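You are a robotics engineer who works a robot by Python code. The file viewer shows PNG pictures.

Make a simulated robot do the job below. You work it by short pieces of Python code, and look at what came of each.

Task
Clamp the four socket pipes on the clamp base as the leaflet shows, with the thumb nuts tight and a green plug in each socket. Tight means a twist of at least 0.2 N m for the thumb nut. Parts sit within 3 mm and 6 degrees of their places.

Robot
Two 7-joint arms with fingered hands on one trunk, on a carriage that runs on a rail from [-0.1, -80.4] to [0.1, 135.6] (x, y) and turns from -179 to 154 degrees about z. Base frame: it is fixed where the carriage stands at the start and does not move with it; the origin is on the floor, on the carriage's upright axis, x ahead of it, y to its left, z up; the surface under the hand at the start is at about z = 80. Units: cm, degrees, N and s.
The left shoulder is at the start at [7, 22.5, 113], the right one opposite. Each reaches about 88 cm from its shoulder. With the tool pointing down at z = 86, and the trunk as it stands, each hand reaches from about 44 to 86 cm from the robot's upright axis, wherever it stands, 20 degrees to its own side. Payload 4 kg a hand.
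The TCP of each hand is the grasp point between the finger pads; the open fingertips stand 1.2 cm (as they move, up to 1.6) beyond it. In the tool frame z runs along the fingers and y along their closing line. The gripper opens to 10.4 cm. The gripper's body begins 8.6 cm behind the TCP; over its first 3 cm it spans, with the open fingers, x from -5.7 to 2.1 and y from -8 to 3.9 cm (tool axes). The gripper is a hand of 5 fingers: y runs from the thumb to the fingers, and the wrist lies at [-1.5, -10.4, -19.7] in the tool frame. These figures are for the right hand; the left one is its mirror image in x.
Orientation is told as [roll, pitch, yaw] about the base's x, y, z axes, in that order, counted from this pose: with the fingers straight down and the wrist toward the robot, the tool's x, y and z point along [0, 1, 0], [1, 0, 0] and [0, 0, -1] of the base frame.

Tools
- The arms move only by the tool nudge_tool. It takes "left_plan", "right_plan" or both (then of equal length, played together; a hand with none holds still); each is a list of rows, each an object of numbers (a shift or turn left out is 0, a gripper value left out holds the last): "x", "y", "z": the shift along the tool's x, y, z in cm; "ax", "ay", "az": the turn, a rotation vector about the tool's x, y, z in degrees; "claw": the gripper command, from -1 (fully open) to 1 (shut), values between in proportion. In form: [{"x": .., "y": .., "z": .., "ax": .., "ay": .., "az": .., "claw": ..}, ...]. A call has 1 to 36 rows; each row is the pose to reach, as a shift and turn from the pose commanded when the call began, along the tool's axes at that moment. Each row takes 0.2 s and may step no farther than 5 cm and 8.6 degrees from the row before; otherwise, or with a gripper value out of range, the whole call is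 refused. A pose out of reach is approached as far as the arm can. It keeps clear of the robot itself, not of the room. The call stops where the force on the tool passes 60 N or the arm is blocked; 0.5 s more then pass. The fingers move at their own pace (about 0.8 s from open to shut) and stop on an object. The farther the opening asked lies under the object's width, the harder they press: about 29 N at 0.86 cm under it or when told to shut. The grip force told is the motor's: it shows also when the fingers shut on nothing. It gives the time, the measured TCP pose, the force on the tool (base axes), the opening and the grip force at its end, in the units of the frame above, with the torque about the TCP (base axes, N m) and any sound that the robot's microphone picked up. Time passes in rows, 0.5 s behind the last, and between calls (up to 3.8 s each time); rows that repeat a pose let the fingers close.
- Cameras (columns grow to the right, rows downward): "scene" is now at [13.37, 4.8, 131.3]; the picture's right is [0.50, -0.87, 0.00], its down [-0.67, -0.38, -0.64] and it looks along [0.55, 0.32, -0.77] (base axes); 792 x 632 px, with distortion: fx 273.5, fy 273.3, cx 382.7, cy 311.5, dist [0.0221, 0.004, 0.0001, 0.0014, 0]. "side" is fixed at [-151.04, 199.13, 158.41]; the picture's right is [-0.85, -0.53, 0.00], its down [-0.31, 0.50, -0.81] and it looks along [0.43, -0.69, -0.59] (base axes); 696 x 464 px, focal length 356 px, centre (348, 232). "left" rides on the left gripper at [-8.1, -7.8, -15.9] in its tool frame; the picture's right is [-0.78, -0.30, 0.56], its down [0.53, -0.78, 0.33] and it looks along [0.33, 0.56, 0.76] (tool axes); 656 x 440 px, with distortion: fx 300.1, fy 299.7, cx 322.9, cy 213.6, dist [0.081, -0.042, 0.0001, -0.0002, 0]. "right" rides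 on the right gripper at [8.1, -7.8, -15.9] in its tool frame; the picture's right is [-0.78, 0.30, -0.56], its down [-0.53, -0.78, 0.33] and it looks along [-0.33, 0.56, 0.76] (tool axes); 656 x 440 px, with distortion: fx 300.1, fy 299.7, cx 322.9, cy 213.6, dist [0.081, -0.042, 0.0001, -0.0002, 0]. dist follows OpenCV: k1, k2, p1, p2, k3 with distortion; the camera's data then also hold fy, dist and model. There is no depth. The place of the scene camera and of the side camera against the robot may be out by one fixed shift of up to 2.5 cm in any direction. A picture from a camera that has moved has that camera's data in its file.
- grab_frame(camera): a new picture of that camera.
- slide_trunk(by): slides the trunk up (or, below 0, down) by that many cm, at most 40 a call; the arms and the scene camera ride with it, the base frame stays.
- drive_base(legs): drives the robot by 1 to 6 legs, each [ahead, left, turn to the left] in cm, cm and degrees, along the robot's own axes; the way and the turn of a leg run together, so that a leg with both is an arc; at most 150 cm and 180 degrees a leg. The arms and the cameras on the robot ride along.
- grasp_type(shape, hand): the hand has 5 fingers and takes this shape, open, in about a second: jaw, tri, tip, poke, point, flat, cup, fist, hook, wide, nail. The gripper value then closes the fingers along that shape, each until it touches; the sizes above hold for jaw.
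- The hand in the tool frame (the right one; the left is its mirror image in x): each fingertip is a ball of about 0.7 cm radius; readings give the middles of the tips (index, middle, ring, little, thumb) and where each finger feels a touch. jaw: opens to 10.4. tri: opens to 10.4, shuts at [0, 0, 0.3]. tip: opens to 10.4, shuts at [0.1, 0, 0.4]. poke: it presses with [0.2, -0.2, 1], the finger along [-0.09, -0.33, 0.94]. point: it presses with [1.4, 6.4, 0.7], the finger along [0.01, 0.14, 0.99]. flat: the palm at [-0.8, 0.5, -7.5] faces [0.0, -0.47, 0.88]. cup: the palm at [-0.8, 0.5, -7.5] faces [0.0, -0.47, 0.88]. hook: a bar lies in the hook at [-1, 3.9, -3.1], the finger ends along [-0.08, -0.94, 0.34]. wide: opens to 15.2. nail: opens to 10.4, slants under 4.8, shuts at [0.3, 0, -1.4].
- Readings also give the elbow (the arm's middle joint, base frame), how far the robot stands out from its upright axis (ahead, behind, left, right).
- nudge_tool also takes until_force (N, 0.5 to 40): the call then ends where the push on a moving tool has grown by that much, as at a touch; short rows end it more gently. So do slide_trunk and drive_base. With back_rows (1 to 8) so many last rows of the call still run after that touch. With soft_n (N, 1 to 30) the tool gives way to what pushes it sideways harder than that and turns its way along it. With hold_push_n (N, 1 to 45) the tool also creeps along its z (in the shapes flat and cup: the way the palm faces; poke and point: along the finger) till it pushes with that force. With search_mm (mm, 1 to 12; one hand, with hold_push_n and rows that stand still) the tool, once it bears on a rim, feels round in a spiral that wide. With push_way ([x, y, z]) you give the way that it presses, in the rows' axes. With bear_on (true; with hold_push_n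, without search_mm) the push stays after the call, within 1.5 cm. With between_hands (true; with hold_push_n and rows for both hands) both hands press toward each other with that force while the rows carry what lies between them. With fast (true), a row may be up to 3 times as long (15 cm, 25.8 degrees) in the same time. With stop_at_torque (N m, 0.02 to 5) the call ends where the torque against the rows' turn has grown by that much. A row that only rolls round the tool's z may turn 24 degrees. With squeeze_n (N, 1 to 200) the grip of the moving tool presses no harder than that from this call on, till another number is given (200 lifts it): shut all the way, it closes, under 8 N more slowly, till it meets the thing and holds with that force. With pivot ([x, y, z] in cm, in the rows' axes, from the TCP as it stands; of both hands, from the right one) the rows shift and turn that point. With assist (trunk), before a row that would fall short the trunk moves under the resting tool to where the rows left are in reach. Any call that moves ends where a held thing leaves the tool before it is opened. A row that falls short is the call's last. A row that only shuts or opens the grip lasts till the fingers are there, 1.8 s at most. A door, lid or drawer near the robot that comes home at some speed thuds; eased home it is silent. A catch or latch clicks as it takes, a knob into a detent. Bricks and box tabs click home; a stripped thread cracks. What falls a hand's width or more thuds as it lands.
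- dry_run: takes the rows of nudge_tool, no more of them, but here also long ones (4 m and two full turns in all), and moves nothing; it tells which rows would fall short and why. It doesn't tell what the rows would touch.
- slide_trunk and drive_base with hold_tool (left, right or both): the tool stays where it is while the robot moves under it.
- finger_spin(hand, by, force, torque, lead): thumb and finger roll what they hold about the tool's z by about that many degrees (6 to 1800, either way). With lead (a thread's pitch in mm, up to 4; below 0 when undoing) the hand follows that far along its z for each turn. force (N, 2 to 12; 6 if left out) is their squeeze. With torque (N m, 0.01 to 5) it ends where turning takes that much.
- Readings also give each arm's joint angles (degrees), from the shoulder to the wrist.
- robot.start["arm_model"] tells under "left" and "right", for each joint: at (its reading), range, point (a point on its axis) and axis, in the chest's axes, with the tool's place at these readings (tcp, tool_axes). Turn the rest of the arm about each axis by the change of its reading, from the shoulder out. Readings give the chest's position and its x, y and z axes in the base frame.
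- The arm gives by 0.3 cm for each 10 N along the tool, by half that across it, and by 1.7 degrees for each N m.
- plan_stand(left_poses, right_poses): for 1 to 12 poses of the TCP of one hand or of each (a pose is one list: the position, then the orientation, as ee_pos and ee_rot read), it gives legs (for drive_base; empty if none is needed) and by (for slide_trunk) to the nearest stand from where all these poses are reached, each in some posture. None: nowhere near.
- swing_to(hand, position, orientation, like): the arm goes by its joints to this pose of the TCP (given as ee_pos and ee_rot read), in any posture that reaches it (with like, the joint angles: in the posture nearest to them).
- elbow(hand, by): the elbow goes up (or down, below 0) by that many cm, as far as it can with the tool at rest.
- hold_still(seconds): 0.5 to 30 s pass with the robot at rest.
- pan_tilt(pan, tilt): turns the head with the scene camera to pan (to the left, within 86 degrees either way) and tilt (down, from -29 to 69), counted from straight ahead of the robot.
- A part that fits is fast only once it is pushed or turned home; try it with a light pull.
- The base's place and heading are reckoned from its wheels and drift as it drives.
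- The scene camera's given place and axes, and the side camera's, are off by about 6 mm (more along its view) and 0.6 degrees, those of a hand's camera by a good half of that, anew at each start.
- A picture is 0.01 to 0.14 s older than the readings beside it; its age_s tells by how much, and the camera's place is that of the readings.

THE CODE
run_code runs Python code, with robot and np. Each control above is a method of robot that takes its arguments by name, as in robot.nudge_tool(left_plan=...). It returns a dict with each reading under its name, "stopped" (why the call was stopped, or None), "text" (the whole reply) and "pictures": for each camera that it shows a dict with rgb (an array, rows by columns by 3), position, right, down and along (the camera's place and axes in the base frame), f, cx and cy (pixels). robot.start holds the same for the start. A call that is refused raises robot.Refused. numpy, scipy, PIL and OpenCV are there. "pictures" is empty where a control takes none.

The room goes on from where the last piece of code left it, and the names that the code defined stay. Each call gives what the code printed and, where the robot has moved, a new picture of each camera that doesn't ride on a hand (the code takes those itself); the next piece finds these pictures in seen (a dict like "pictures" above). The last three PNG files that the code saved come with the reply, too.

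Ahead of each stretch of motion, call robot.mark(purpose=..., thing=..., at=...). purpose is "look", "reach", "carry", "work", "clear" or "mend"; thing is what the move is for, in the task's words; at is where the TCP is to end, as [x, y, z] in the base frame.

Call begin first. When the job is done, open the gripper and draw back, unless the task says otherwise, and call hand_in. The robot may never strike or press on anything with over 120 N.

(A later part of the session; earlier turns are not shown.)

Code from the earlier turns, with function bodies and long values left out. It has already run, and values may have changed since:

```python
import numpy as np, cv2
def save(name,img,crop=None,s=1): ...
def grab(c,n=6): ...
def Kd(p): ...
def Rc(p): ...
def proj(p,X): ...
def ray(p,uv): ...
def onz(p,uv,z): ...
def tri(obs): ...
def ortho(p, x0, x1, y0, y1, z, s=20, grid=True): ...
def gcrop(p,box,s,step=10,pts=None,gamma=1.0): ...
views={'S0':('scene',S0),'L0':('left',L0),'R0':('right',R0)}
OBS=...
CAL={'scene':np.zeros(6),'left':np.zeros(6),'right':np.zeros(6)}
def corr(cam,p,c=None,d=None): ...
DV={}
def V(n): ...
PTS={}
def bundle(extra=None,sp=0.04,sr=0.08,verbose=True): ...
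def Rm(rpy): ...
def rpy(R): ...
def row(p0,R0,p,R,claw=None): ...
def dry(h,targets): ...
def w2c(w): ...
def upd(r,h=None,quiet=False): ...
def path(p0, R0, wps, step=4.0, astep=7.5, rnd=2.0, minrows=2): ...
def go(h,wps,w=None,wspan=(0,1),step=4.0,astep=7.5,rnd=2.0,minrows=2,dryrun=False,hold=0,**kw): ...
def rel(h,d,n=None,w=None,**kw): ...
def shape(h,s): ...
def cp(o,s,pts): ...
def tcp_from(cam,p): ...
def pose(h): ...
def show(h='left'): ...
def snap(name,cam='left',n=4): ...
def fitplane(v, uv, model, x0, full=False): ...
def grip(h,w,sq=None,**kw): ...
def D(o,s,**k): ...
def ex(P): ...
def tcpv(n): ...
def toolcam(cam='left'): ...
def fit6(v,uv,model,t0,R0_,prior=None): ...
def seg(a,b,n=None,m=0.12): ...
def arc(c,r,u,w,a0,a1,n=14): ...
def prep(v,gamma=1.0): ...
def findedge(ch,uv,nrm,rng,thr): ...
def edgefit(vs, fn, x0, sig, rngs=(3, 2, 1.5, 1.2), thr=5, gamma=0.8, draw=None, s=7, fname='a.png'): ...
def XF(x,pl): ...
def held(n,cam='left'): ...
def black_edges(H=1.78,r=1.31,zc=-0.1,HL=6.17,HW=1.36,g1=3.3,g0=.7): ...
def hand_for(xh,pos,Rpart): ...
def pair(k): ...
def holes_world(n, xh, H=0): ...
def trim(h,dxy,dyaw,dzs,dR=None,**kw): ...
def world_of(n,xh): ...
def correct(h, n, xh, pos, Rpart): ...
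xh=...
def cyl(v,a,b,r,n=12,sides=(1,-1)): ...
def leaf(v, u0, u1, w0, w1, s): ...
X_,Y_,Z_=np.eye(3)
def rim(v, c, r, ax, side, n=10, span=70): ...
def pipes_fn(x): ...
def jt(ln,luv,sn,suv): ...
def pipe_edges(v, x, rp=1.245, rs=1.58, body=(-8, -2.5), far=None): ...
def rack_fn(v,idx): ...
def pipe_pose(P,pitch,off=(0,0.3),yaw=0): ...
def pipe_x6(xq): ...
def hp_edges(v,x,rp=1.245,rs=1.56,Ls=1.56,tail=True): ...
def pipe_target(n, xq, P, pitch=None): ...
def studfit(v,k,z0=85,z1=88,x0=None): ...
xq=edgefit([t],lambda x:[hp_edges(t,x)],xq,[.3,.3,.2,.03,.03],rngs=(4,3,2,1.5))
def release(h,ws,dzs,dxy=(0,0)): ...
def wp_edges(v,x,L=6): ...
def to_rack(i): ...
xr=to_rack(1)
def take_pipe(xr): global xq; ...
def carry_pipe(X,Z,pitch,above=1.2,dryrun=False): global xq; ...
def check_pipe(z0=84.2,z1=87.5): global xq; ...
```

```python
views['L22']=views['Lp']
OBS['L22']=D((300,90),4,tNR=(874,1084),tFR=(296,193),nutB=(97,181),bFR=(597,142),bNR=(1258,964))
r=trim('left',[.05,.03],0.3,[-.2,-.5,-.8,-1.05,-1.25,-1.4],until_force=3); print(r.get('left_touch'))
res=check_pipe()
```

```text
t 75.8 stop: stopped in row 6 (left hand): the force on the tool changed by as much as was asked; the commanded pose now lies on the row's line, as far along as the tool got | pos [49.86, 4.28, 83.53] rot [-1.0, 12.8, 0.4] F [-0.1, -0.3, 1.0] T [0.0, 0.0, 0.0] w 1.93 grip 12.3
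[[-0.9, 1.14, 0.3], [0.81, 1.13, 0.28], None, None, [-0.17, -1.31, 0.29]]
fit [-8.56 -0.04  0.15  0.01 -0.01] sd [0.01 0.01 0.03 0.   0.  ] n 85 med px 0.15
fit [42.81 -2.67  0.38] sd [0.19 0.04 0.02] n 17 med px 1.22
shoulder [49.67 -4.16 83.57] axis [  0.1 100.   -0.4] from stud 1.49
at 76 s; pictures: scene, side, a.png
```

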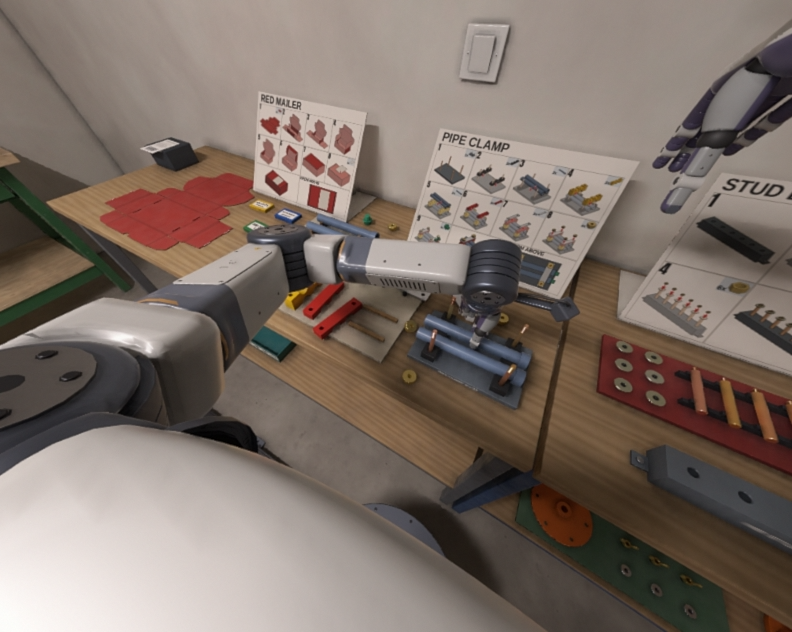

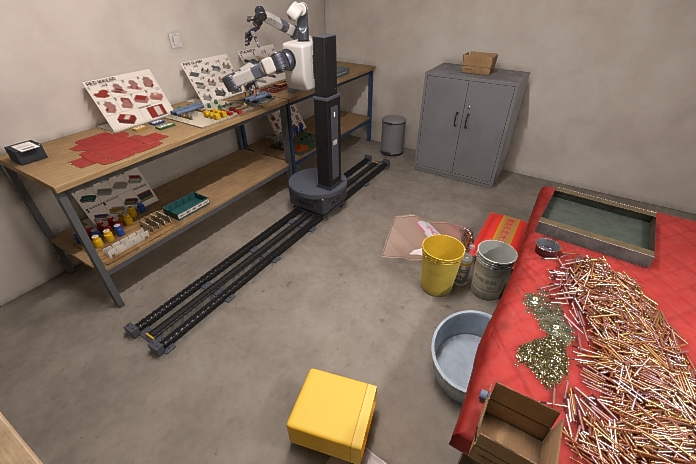

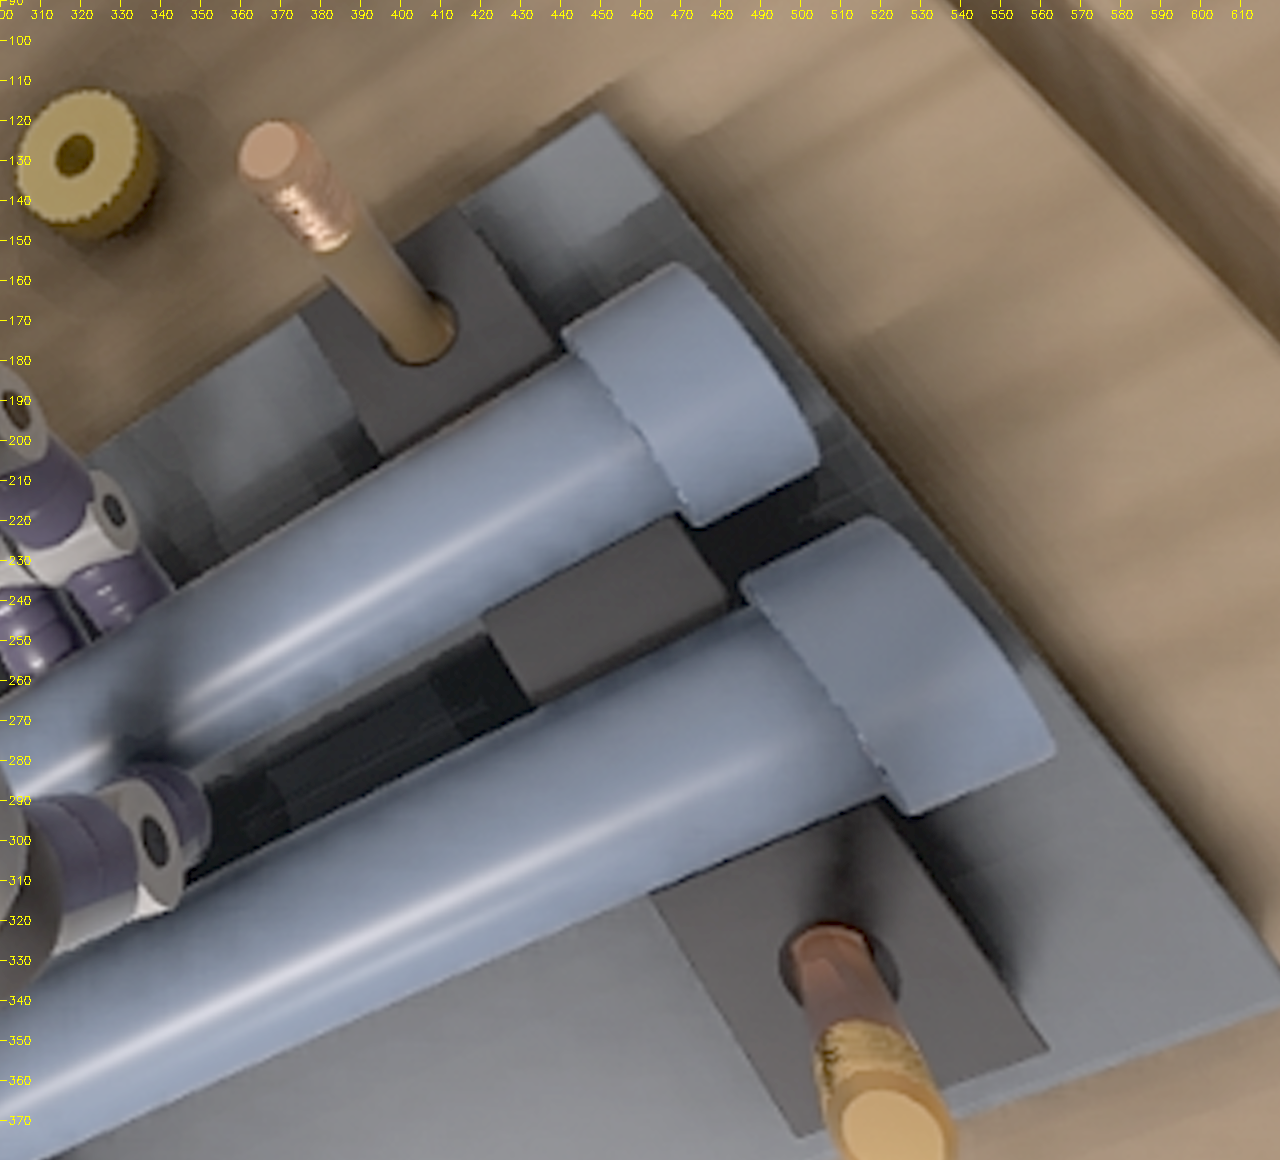

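```python
v=V('Lp')
edgefit([v],lambda x:[wp_edges(v,x)],[45.72,-4.25,83.54],[.2,.3,.1],rngs=(4,3,2))
edgefit([v],lambda x:[wp_edges(v,x)],[49.72,-4.25,83.54],[.2,.3,.1],rngs=(4,3,2)); studfit(v,'FR',84.2,87.5)
print(onz(v,cp((300,90),4,[(839,963),(420,330),(725,603),(676,517)]),83.47))
```

```text
fit [45.71 -4.17 83.62] sd [0.   0.01 0.04] n 65 med px 0.19
fit [49.67 -4.16 83.56] sd [0.01 0.01 0.04] n 66 med px 0.13
fit [52.47 -2.59  0.4 ] sd [0.14 0.02 0.01] n 26 med px 0.04
[[42.99 -2.66 83.47]
 [52.46 -2.62 83.47]
 [47.1  -3.91 83.47]
 [48.33 -4.02 83.47]]
at 76 s; pictures: none, as the robot has not moved
```

```python
robot.mark(purpose='clear',thing='socket pipe',at=[50,4.3,91])
r=release('left',[2.5,2.8],[0,0,0.3,1.0,2.5,4.5,7],(0.2,0))
v=snap('L23')
edgefit([v],lambda x:[wp_edges(v,x)],[45.72,-4.25,83.54],[.2,.3,.1],rngs=(4,3,2))
edgefit([v],lambda x:[wp_edges(v,x)],[49.72,-4.25,83.54],[.2,.3,.1],rngs=(4,3,2)); studfit(v,'FR',84.2,87.5)
bundle(ex,sp=0.08,sr=0.12,verbose=False); print(CAL,{k:PTS[k] for k in ['tNR','tFR','tNL','gNL','gFL','nutB','y2n','y2f','y1n','y1f']},DV['L22'])
c=(PTS['y2n']+PTS['y2f'])/2
robot.mark(purpose='reach',thing='yellow saddle',at=[c[0],c[1],83.9])
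p,R=pose('left')
r=go('left',[(p+[0,0,4],R),[c[0]+.5,c[1]-6,94,0,0,-85],[c[0],c[1],90.5,0,0,-89.7],[c[0],c[1],87.3,0,0,-89.7]],w=3.5,rnd=2,hold=1)
v=snap('L24'); show()
def yellow_edges(H=3.66,r=1.26,zc=0.0,HL=6.17,HW=1.38,g1=3.28,g0=.72):
    a=12
    return [seg((-HL,HW,0),(-g1,HW,0),14),arc((-2,HW,zc),r,(1,0,0),(0,0,1),50,180-a-12),seg((-.2,HW,0),(.6,HW,0),4),arc((2,HW,zc),r,(1,0,0),(0,0,1),85,140,6),
      seg((-HL,-HW,H),(-g1,-HW,H),14),arc((-2,-HW,H-zc),r,(1,0,0),(0,0,-1),70,180-a,10),seg((-HL,-HW,H),(-HL,HW,H),12),seg((-HL,HW,0),(-HL,HW,H),8),seg((-HL,-HW,0),(-HL,-HW,H),8),
      seg((-g1,-HW,0),(-g1,HW,0)),seg((-g0,-HW,0),(-g0,HW,0)),seg((g0,-HW+.2,0),(g0,HW,0)),seg((-HL,-HW,0),(-g1,-HW,0)),seg((-HL,-HW,0),(-HL,HW,0)),arc((-2,-HW,zc),r,(1,0,0),(0,0,1),a+20,180-a)]
def WF(x,pl):
    R=Rm([0,0,-90+x[3]]); return [q@R.T+x[:3] for q in pl]
xy=edgefit([v],lambda x:[WF(x,yellow_edges(*x[4:]))],[c[0],c[1],84.78,.3,3.66,1.26,0,6.17,1.38,3.28,.72],[.3,.3,.05,2,.05,.03,.05,.02,.02,.03,.03],rngs=(4,3,2,1.5),draw=True)
```

```text
t 78.1 stop: None | pos [49.83, 4.48, 90.78] rot [-1.0, 12.8, 0.4] F [-0.5, 0.3, 0.2] T [-0.02, -0.02, -0.01] w 2.81 grip 0.1
fit [45.78 -4.3  83.68] sd [0.   0.01 0.08] n 66 med px 0.20
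fit [49.74 -4.25 83.59] sd [0.01 0.01 0.08] n 66 med px 0.15
fit [52.49 -2.74  0.4 ] sd [0.14 0.01 0.01] n 28 med px 0.05
{'scene': array([-0.45, -0.15, -1.34, -0.03,  0.33,  0.39]), 'left': array([-0.02,  0.13,  0.17,  0.05,  0.06,  0.01]), 'right': array([ 0.31, -0.09,  0.17,  0.21, -0.  ,  0.28])} {'tNR': array([42.9 , -2.67, 89.81]), 'tFR': array([52.54, -2.68, 89.77]), 'tNL': array([42.96, 11.26, 89.81]), 'gNL': array([42.96, 11.24, 81.63]), 'gFL': array([52.63, 11.3 , 81.63]), 'nutB': array([60.06,  1.  , 81.7 ]), 'y2n': array([39.41, 44.77, 84.66]), 'y2f': array([49.  , 44.83, 84.64]), 'y1n': array([39.41, 50.29, 84.63]), 'y1f': array([49.02, 50.31, 84.64])} [-0.05 -0.    0.02  0.05 -0.03 -0.  ]
t 81.9 stop: None | pos [44.12, 44.9, 86.99] rot [0.0, 0.1, -89.4] F [-0.1, 0.3, 0.2] T [0.02, -0.03, 0.0] w 3.42 grip 0.1
settled [44.02 44.87 87.09] [ -0.1    0.12 -89.35]
fit [44.11 44.8  84.64 -0.09  3.59  1.25  0.05  6.17  1.39  3.28  0.72] sd [0.02 0.03 0.06 0.08 0.03 0.03 0.04 0.02 0.01 0.01 0.01] n 152 med px 0.07
at 82 s; pictures: scene, side, a.png
```

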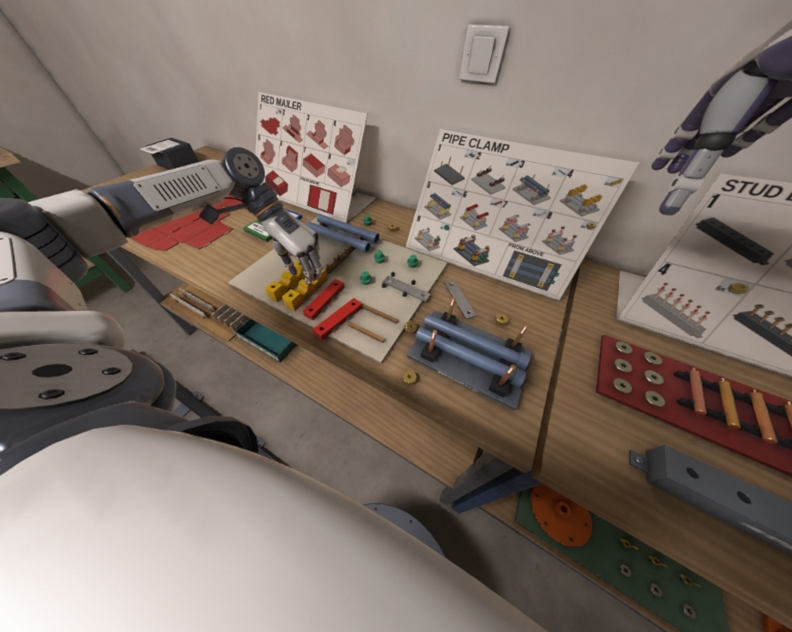

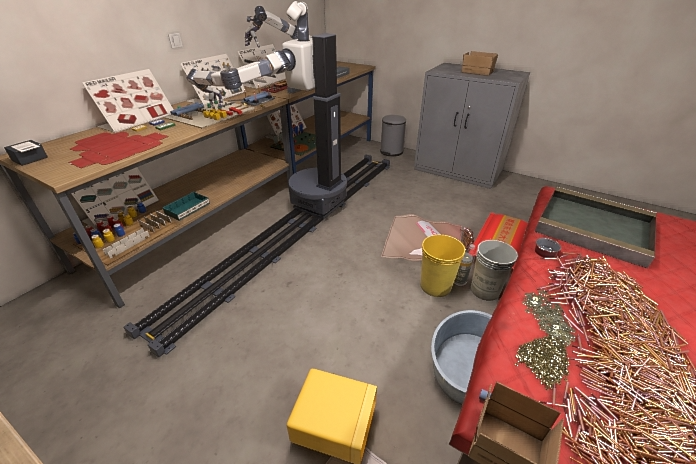

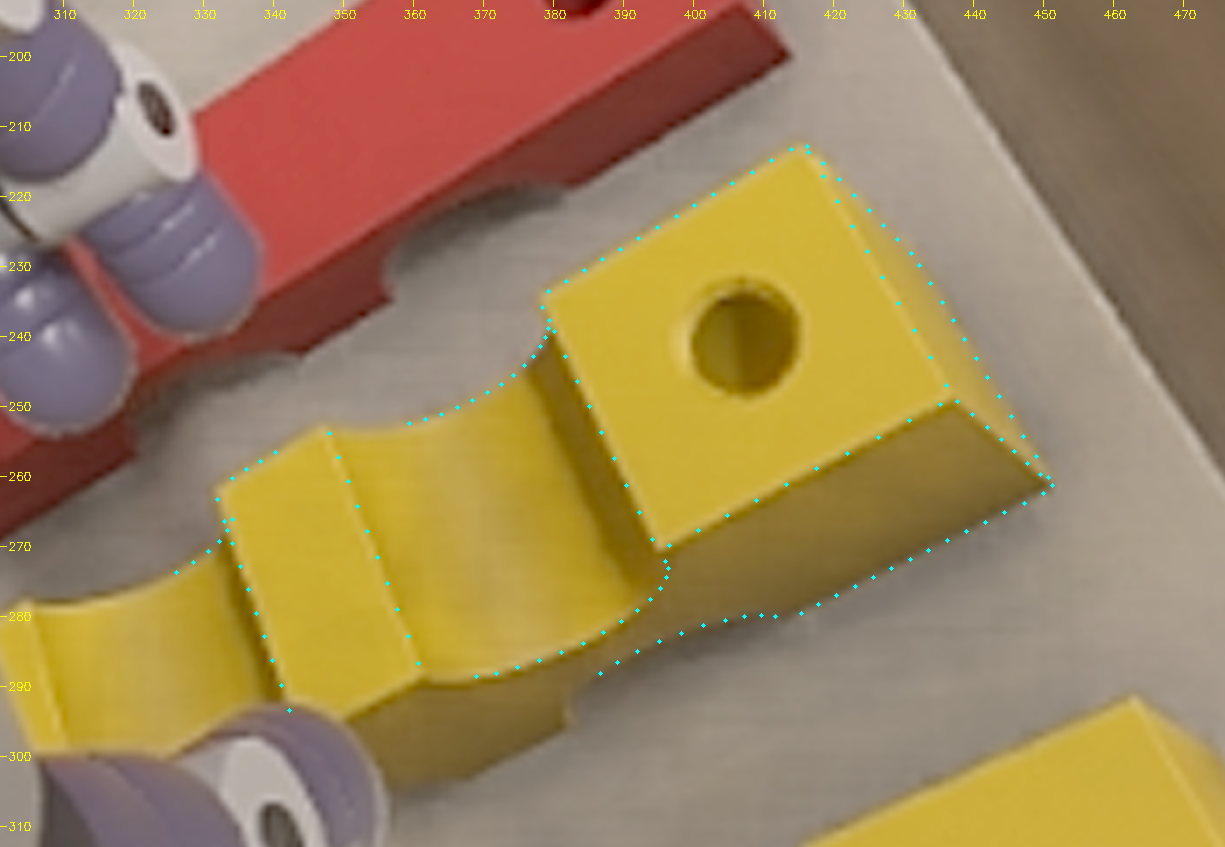

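```python
YS=xy[4:].copy()
def take_saddle(xy,dz,edges,S,sq=12,z0=-.9,dy=0.0):
    global xh
    R=Rm([0,0,-90+xy[3]]); c=np.array(xy[:3])+R[:,1]*dy
    r=go('left',[(c+[0,0,1.7],R),(c+[0,0,dz],R)],step=0.8,rnd=0.3,until_force=6); print(r.get('left_touch'))
    p,R=pose('left')
    if p[2]-(c[2]+dz)>0.3: print('short',p); return False
    r=grip('left',0,sq)
    v=snap('Lg')
    xh=edgefit([held('Lg')],lambda x:[XF(x,edges(*S))],[0,-.15,p[2]-xy[2],0,0,0],[.5,.5,.3,3,3,3],rngs=(5,3,2,1.5),draw=True,s=5)
    return True
ok=take_saddle(xy,-.95,yellow_edges,YS)
```

```text
t 83.7 stop: None | pos [44.3, 44.71, 83.67] rot [-0.2, 0.1, -90.3] F [-0.1, -0.1, 0.8] T [0.01, -0.04, -0.01] w 3.42 grip 0.1
None
t 84.6 stop: None | pos [44.29, 44.7, 83.64] rot [0.0, 0.1, -90.4] F [-0.5, 0.5, 1.3] T [0.01, 0.0, -0.04] w 2.32 grip 11.5
[[-0.91, 1.74, 0.35], [0.9, 1.83, 0.37], [2.43, -0.76, -5.54], [3.57, -0.79, -6.19], [-0.02, -2.2, 0.29]] [[-0.9, 1.31, 0.39], [0.91, 1.17, 0.4], None, None, [0.03, -1.61, 0.32]]
fit [ 0.01 -0.16 -0.86 -0.19  0.03  0.06] sd [0.01 0.01 0.02 0.11 0.12 0.08] n 149 med px 0.08
at 85 s; pictures: scene, side, a.png
```

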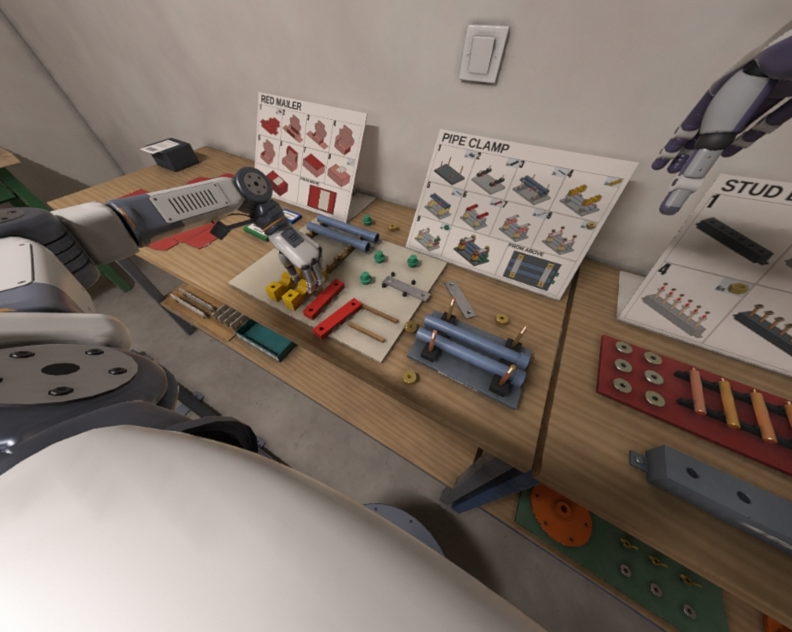

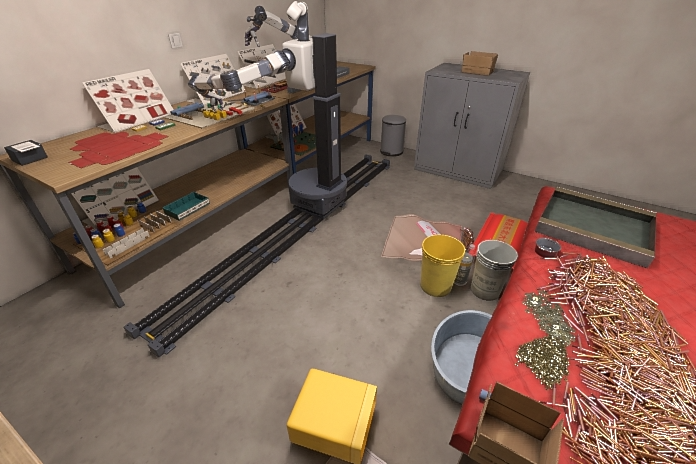

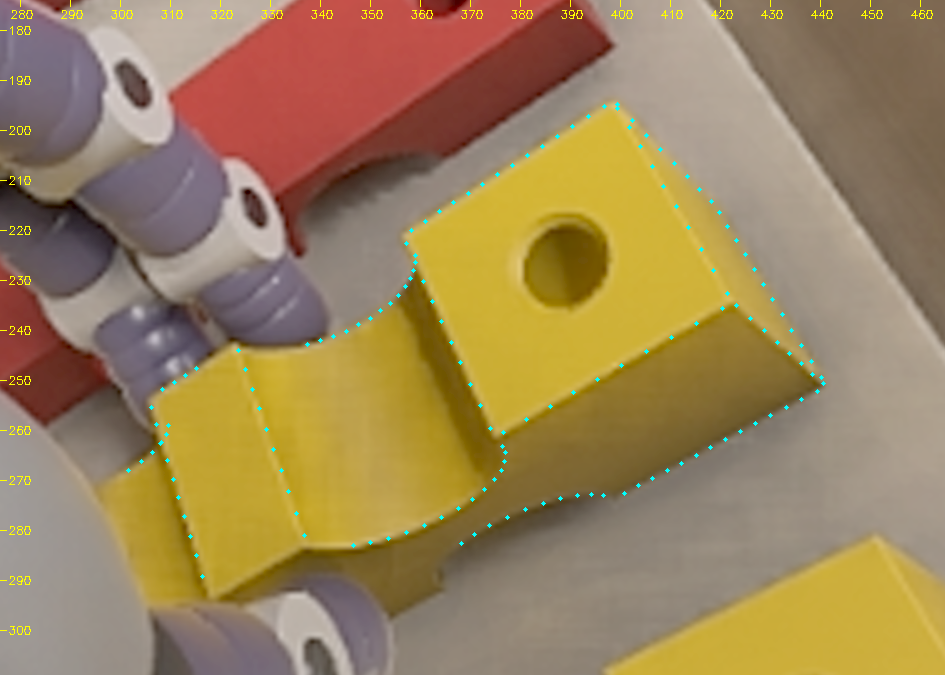

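```python
STUD={'NR':(42.92,-2.68),'FR':(52.53,-2.67),'NL':(42.98,11.26),'FL':(52.59,11.28)}
def pair(k):
    n=np.array(STUD['N'+k]);f=np.array(STUD['F'+k]);d=f-n
    return (n+f)/2,np.degrees(np.arctan2(d[1],d[0]))
def stud_in_view(v,k,zb,z1,draw=None):
    P=STUD[k]
    fn=lambda x:[cyl(v,(x[0],x[1],zb+.25),(x[0],x[1],z1),.4,10)+[rim(v,np.array([x[0],x[1],zb]),.4,Z_,1,8,60)]]
    return edgefit([v],fn,[P[0],P[1]],[.1,.1],rngs=(3,2,1.5),draw=draw,fname='c.png',s=10)
def over_studs(k,H,edges,S,gap=.7):
    c,a=pair(k); robot.mark(purpose='carry',thing=THING,at=[float(c[0]),float(c[1]),SEAT])
    pt,Rt=hand_for(xh,[c[0],c[1],89.85+gap+H],Rm([0,0,-90+a]))
    p,R=pose('left'); top=pt[2]+2.5
    r=go('left',[(p+[0,0,5.5],R),(np.array([p[0]+.5,p[1]-7,top]),R),(np.array([pt[0],pt[1]+5,top]),Rt),(pt+[0,0,1.6],Rt),(pt,Rt)],step=3.4,rnd=2,hold=1)
    return check_saddle(k,H,edges,S)
def check_saddle(k,H,edges,S):
    global xh
    v=snap('Lp',n=6)
    xh=edgefit([held('Lp')],lambda x:[XF(x,edges(*S))],xh,[.5,.5,.3,3,3,3],rngs=(5,3,2,1.5,1.2))
    h0=holes_world('Lp',xh); h1=holes_world('Lp',xh,H); print('top',h0.ravel(),'bottom',h1.ravel(),'studs',STUD['N'+k],STUD['F'+k])
    t=held('Lp'); U=proj(t,np.vstack(XF(xh,edges(*S))))
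    save('a.png',gcrop(v,(280,150,500,330),6,gamma=0.7,pts=proj(v,[list(STUD['N'+k])+[ZB]])))
    s=snap('Sp','scene',8); u=proj(s,h0).mean(0).astype(int)
    save('b.png',gcrop(s,(u[0]-45,u[1]-45,u[0]+40,u[1]+60),8,gamma=0.6,pts=proj(s,np.vstack([h0,list(STUD['N'+k])+[ZB]]))))
    return h0,h1
THING='yellow saddle'; SEAT=86.2; ZB=83.45
h0,h1=over_studs('R',YS[0],yellow_edges,YS)
```

```text
t 89.1 stop: None | pos [47.52, -2.9, 93.44] rot [-0.2, 0.0, -89.9] F [0.2, 0.3, 0.0] T [0.0, -0.01, 0.03] w 2.19 grip 12.2
fit [ 0.05 -0.03 -0.9   0.61 -0.43 -0.05] sd [0.01 0.01 0.02 0.12 0.14 0.11] n 145 med px 0.11
top [42.88 -2.89 94.35 52.46 -2.88 94.28] bottom [42.85 -2.85 90.77 52.43 -2.83 90.7 ] studs (42.92, -2.68) (52.53, -2.67)
at 89 s; pictures: scene, side, a.png, b.png
```

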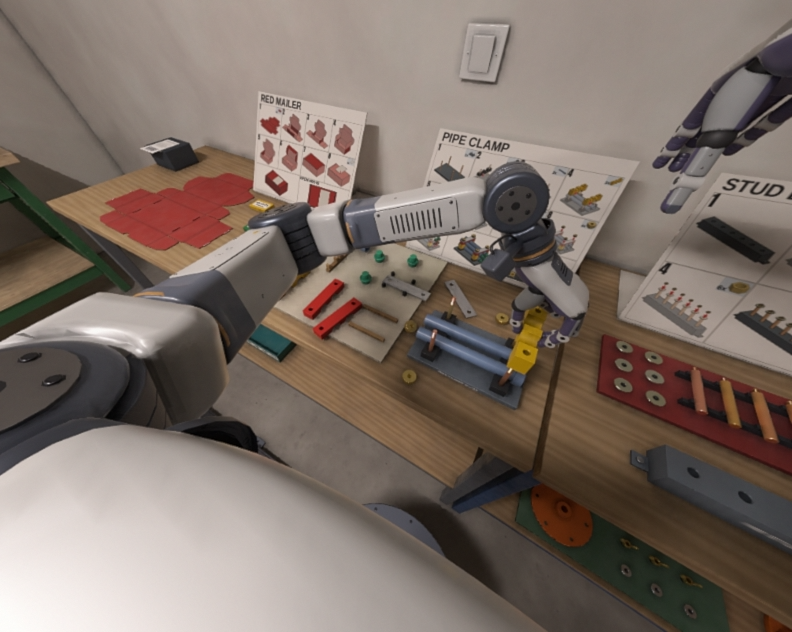

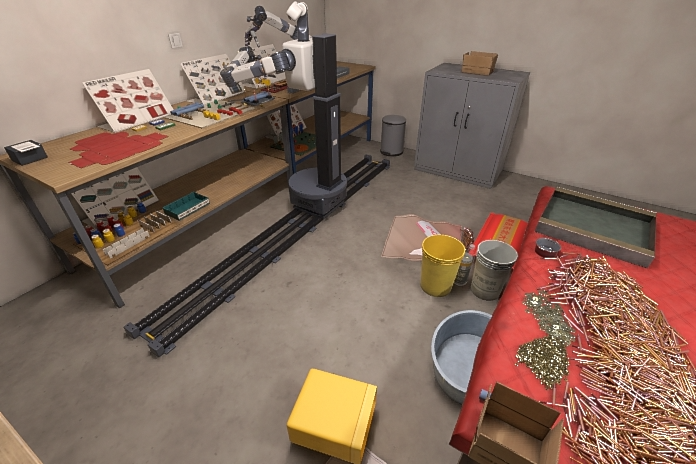

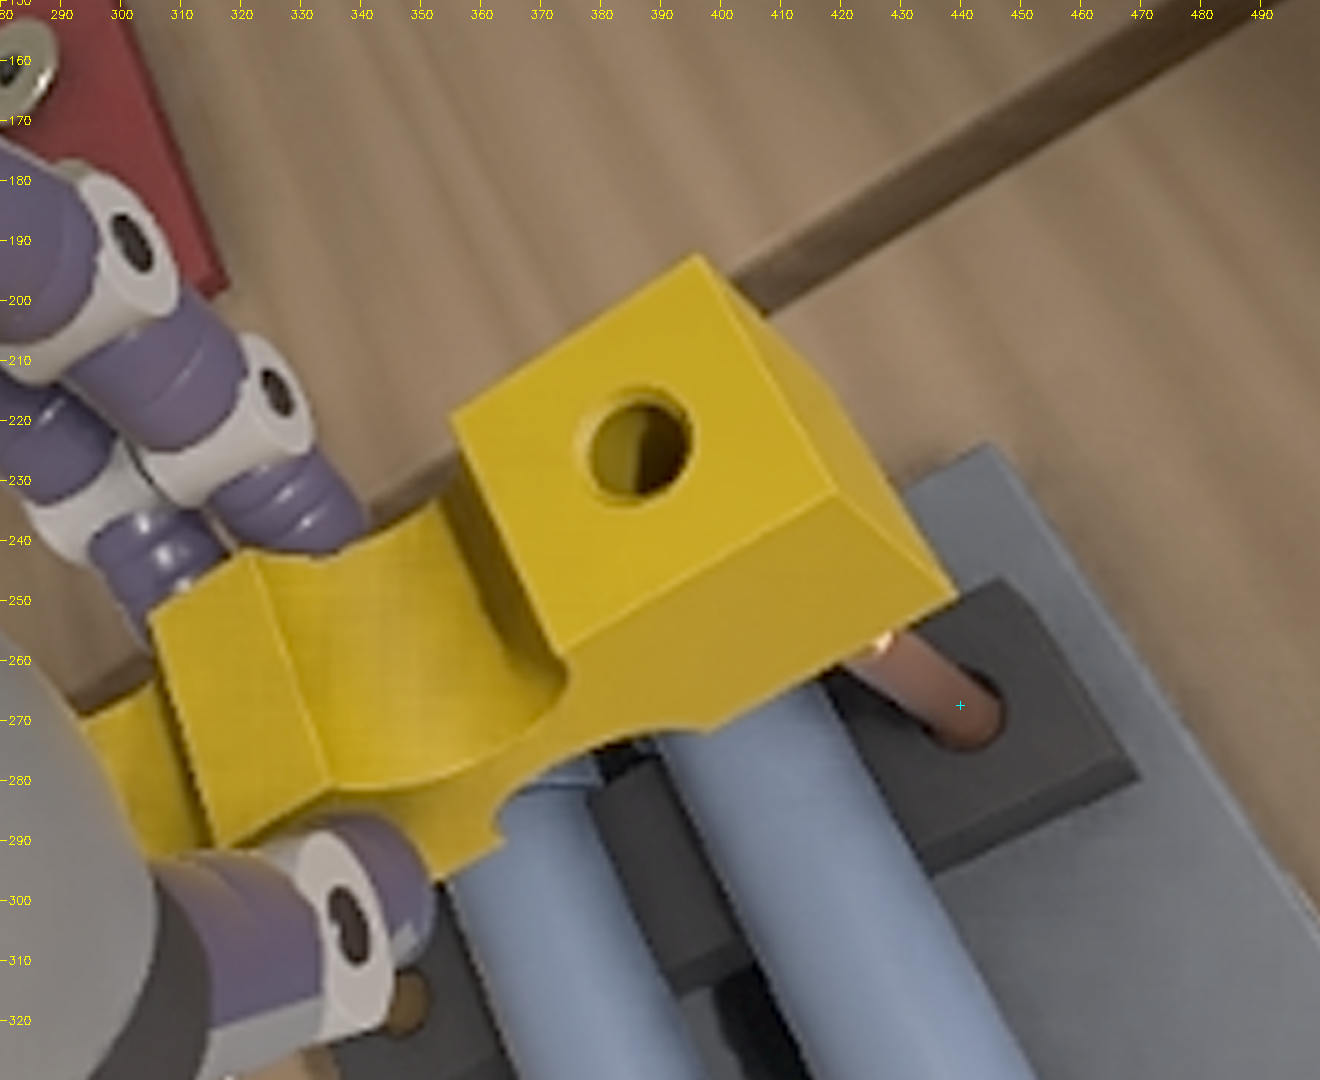

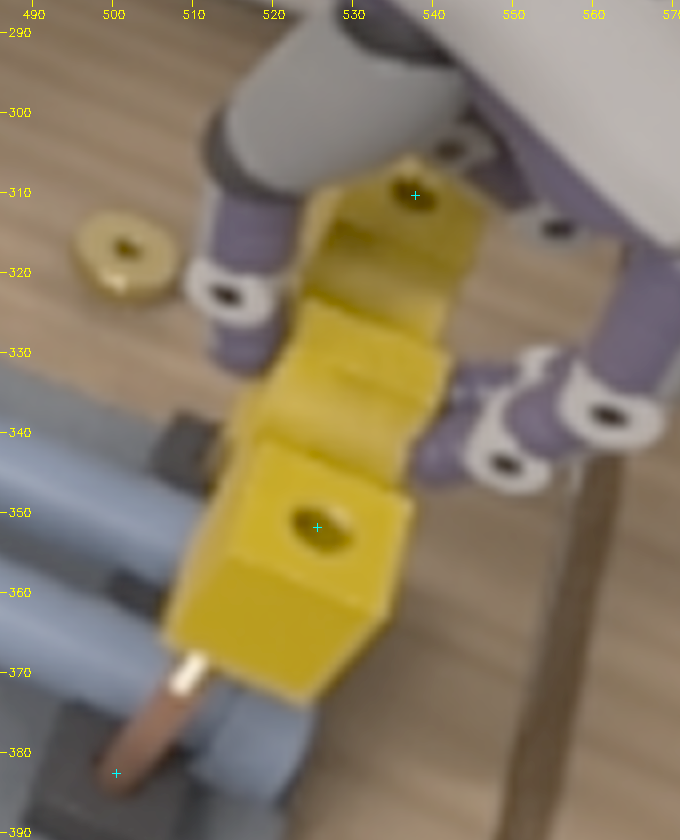

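```python
def insert(k,h0,h1,zs,seat_dz,F=7):
    s=stud_in_view(V('Lp'),'N'+k,*zs); off=s-np.array(STUD['N'+k])
    c,a=pair(k); d=h1[1]-h1[0]
    dxy=c+0.7*off-(h1[:,:2].mean(0)*.7+h0[:,:2].mean(0)*.3); dyaw=a-np.degrees(np.arctan2(d[1],d[0]))
    g=h1[:,2].min()-89.85; print('off',off,'dxy',dxy,'dyaw',dyaw,'gap',g)
    dz=[-.1,-g*.6,-g-.05,-g-.45,-g-1.0]
    while dz[-1]>seat_dz+.01: dz.append(max(dz[-1]-.8,seat_dz))
    r=trim('left',dxy,dyaw,dz,until_force=F); print(r.get('left_touch'))
    v=snap('Lq'); s=snap('Sq','scene'); u=proj(s,[c[0],c[1],87])[0].astype(int)
    save('a.png',gcrop(v,(280,150,500,330),5,gamma=0.7)); save('b.png',gcrop(s,(u[0]-45,u[1]-50,u[0]+45,u[1]+50),7,gamma=0.6))
    return r
r=insert('R',h0,h1,(83.45,86),83.4-h1[:,2].mean())
```

```text
fit [42.92 -2.57] sd [0.01 0.01] n 28 med px 0.17
off [0.   0.11] dxy [0.08 0.26] dyaw -0.04716860769248026 gap 0.8479423772754018
t 92.7 stop: None | pos [47.74, -2.59, 86.06] rot [-0.2, -0.1, -90.0] F [-0.8, -2.8, 0.5] T [-0.07, 0.05, -0.01] w 2.23 grip 11.9
[[-0.76, 1.4, 0.45], [0.84, 1.41, 0.36], None, None, [-0.06, -1.38, 0.26]]
at 93 s; pictures: scene, side, a.png, b.png
```

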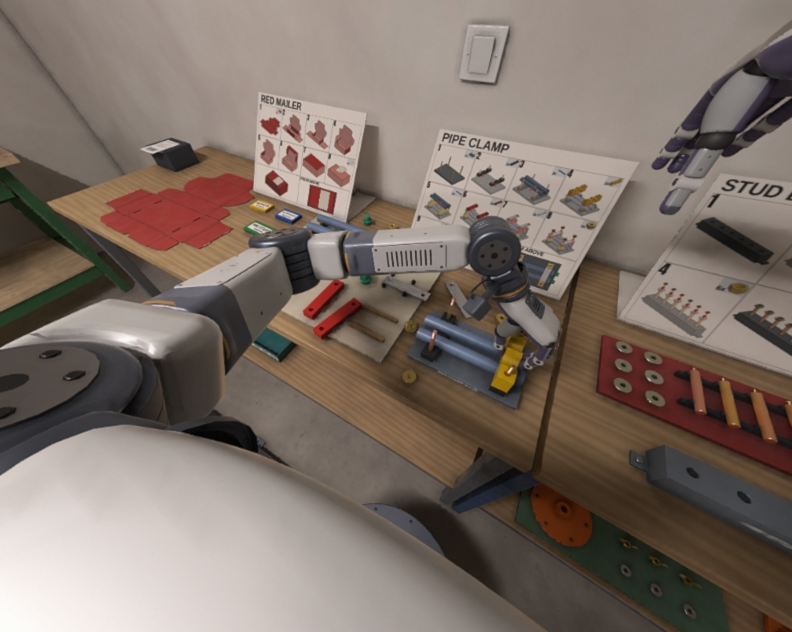

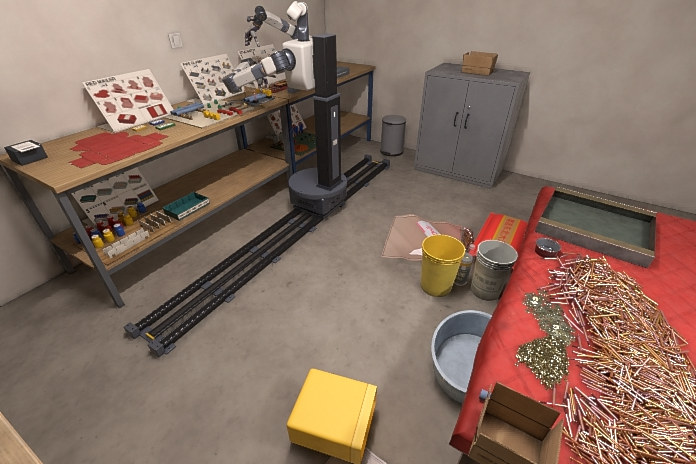

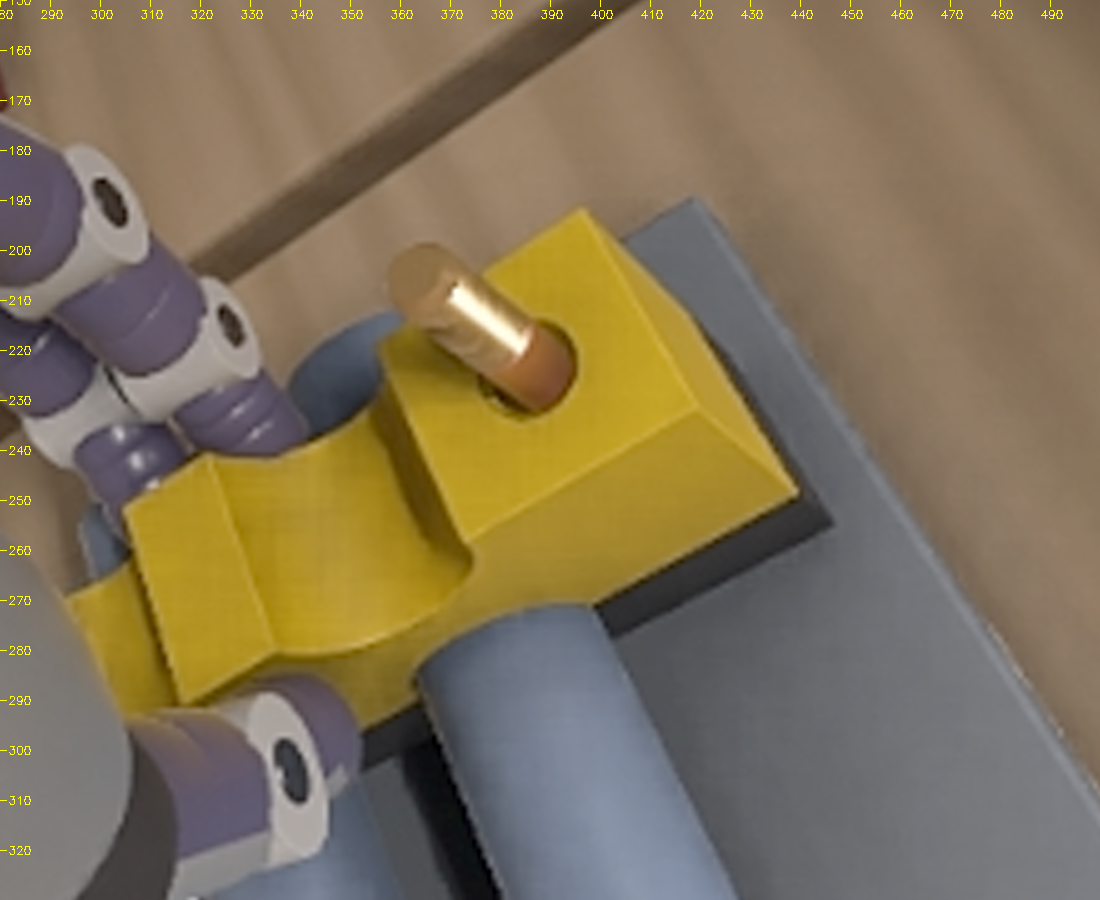

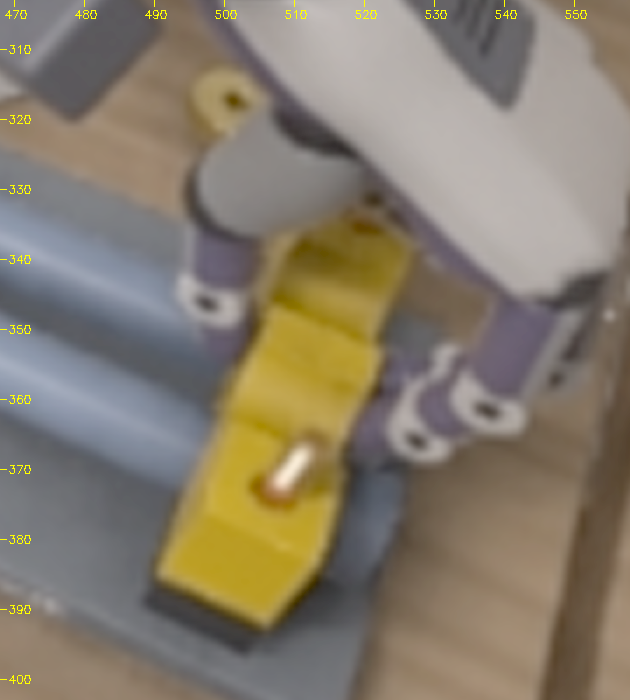

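```python
def leave_to(c,ztop,yaw=0,w=3.8,thing='',rise=(0,0.3,1.2,3,5.2),wo=(3.3,4.0)):
    robot.mark(purpose='clear',thing=THING,at=list(map(float,pose('left')[0]+[0,0,rise[-1]])))
    r=release('left',list(wo),list(rise))
    v=snap('Lrel'); save('c.png',gcrop(v,(260,120,560,380),4,gamma=0.7))
    robot.mark(purpose='reach',thing=thing,at=[float(c[0]),float(c[1]),float(ztop)])
    p,R=pose('left')
    r=go('left',[(np.array([p[0],p[1]+2,95]),R),[c[0]+.5,c[1]-6,93.5,0,0,-90+yaw],[c[0],c[1],ztop+5.5,0,0,-90+yaw],[c[0],c[1],ztop+2.5,0,0,-90+yaw]],w=w,rnd=2,hold=1)
    return snap('La')
c=(PTS['y1n']+PTS['y1f'])/2
v=leave_to(c,84.64,w=4.2,thing='yellow saddle')
xy=edgefit([v],lambda x:[WF(x,yellow_edges(*YS))],[c[0],c[1],84.64,.1],[.3,.3,.05,2],rngs=(4,3,2,1.5),draw=True,fname='b.png',s=4)
ok=take_saddle(xy,-.95,yellow_edges,YS)
```

```text
t 94.8 stop: None | pos [47.87, -2.53, 91.19] rot [-0.2, 0.0, -89.9] F [-0.6, -0.2, -0.6] T [-0.01, -0.01, 0.02] w 3.96 grip 0.1
t 98.6 stop: None | pos [44.25, 50.27, 86.9] rot [-0.2, -0.1, -89.9] F [0.1, -0.1, -0.7] T [-0.02, 0.02, -0.05] w 4.01 grip 0.1
fit [44.28 50.29 84.62 -0.14] sd [0.01 0.01 0.02 0.08] n 151 med px 0.07
t 100.4 stop: None | pos [44.2, 50.36, 83.79] rot [-0.2, 0.0, -89.9] F [-0.7, 0.1, -0.6] T [-0.02, 0.0, -0.02] w 4.01 grip 0.1
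None
t 101.9 stop: None | pos [44.2, 50.37, 83.78] rot [-0.2, 0.0, -89.9] F [-0.2, 0.5, -0.6] T [-0.01, 0.02, 0.03] w 2.32 grip 12.4
[[-0.89, 1.73, 0.44], [0.97, 1.74, 0.43], [2.48, -0.7, -6.04], [3.44, -0.73, -6.63], [0.0, -2.06, 0.34]] [[-0.94, 1.12, 0.37], [0.94, 1.18, 0.4], None, None, [-0.07, -1.57, 0.3]]
fit [ 0.05 -0.12 -0.86  0.08 -0.    1.21] sd [0.01 0.01 0.02 0.11 0.11 0.08] n 150 med px 0.09
at 102 s; pictures: scene, side, c.png, b.png, a.png
```

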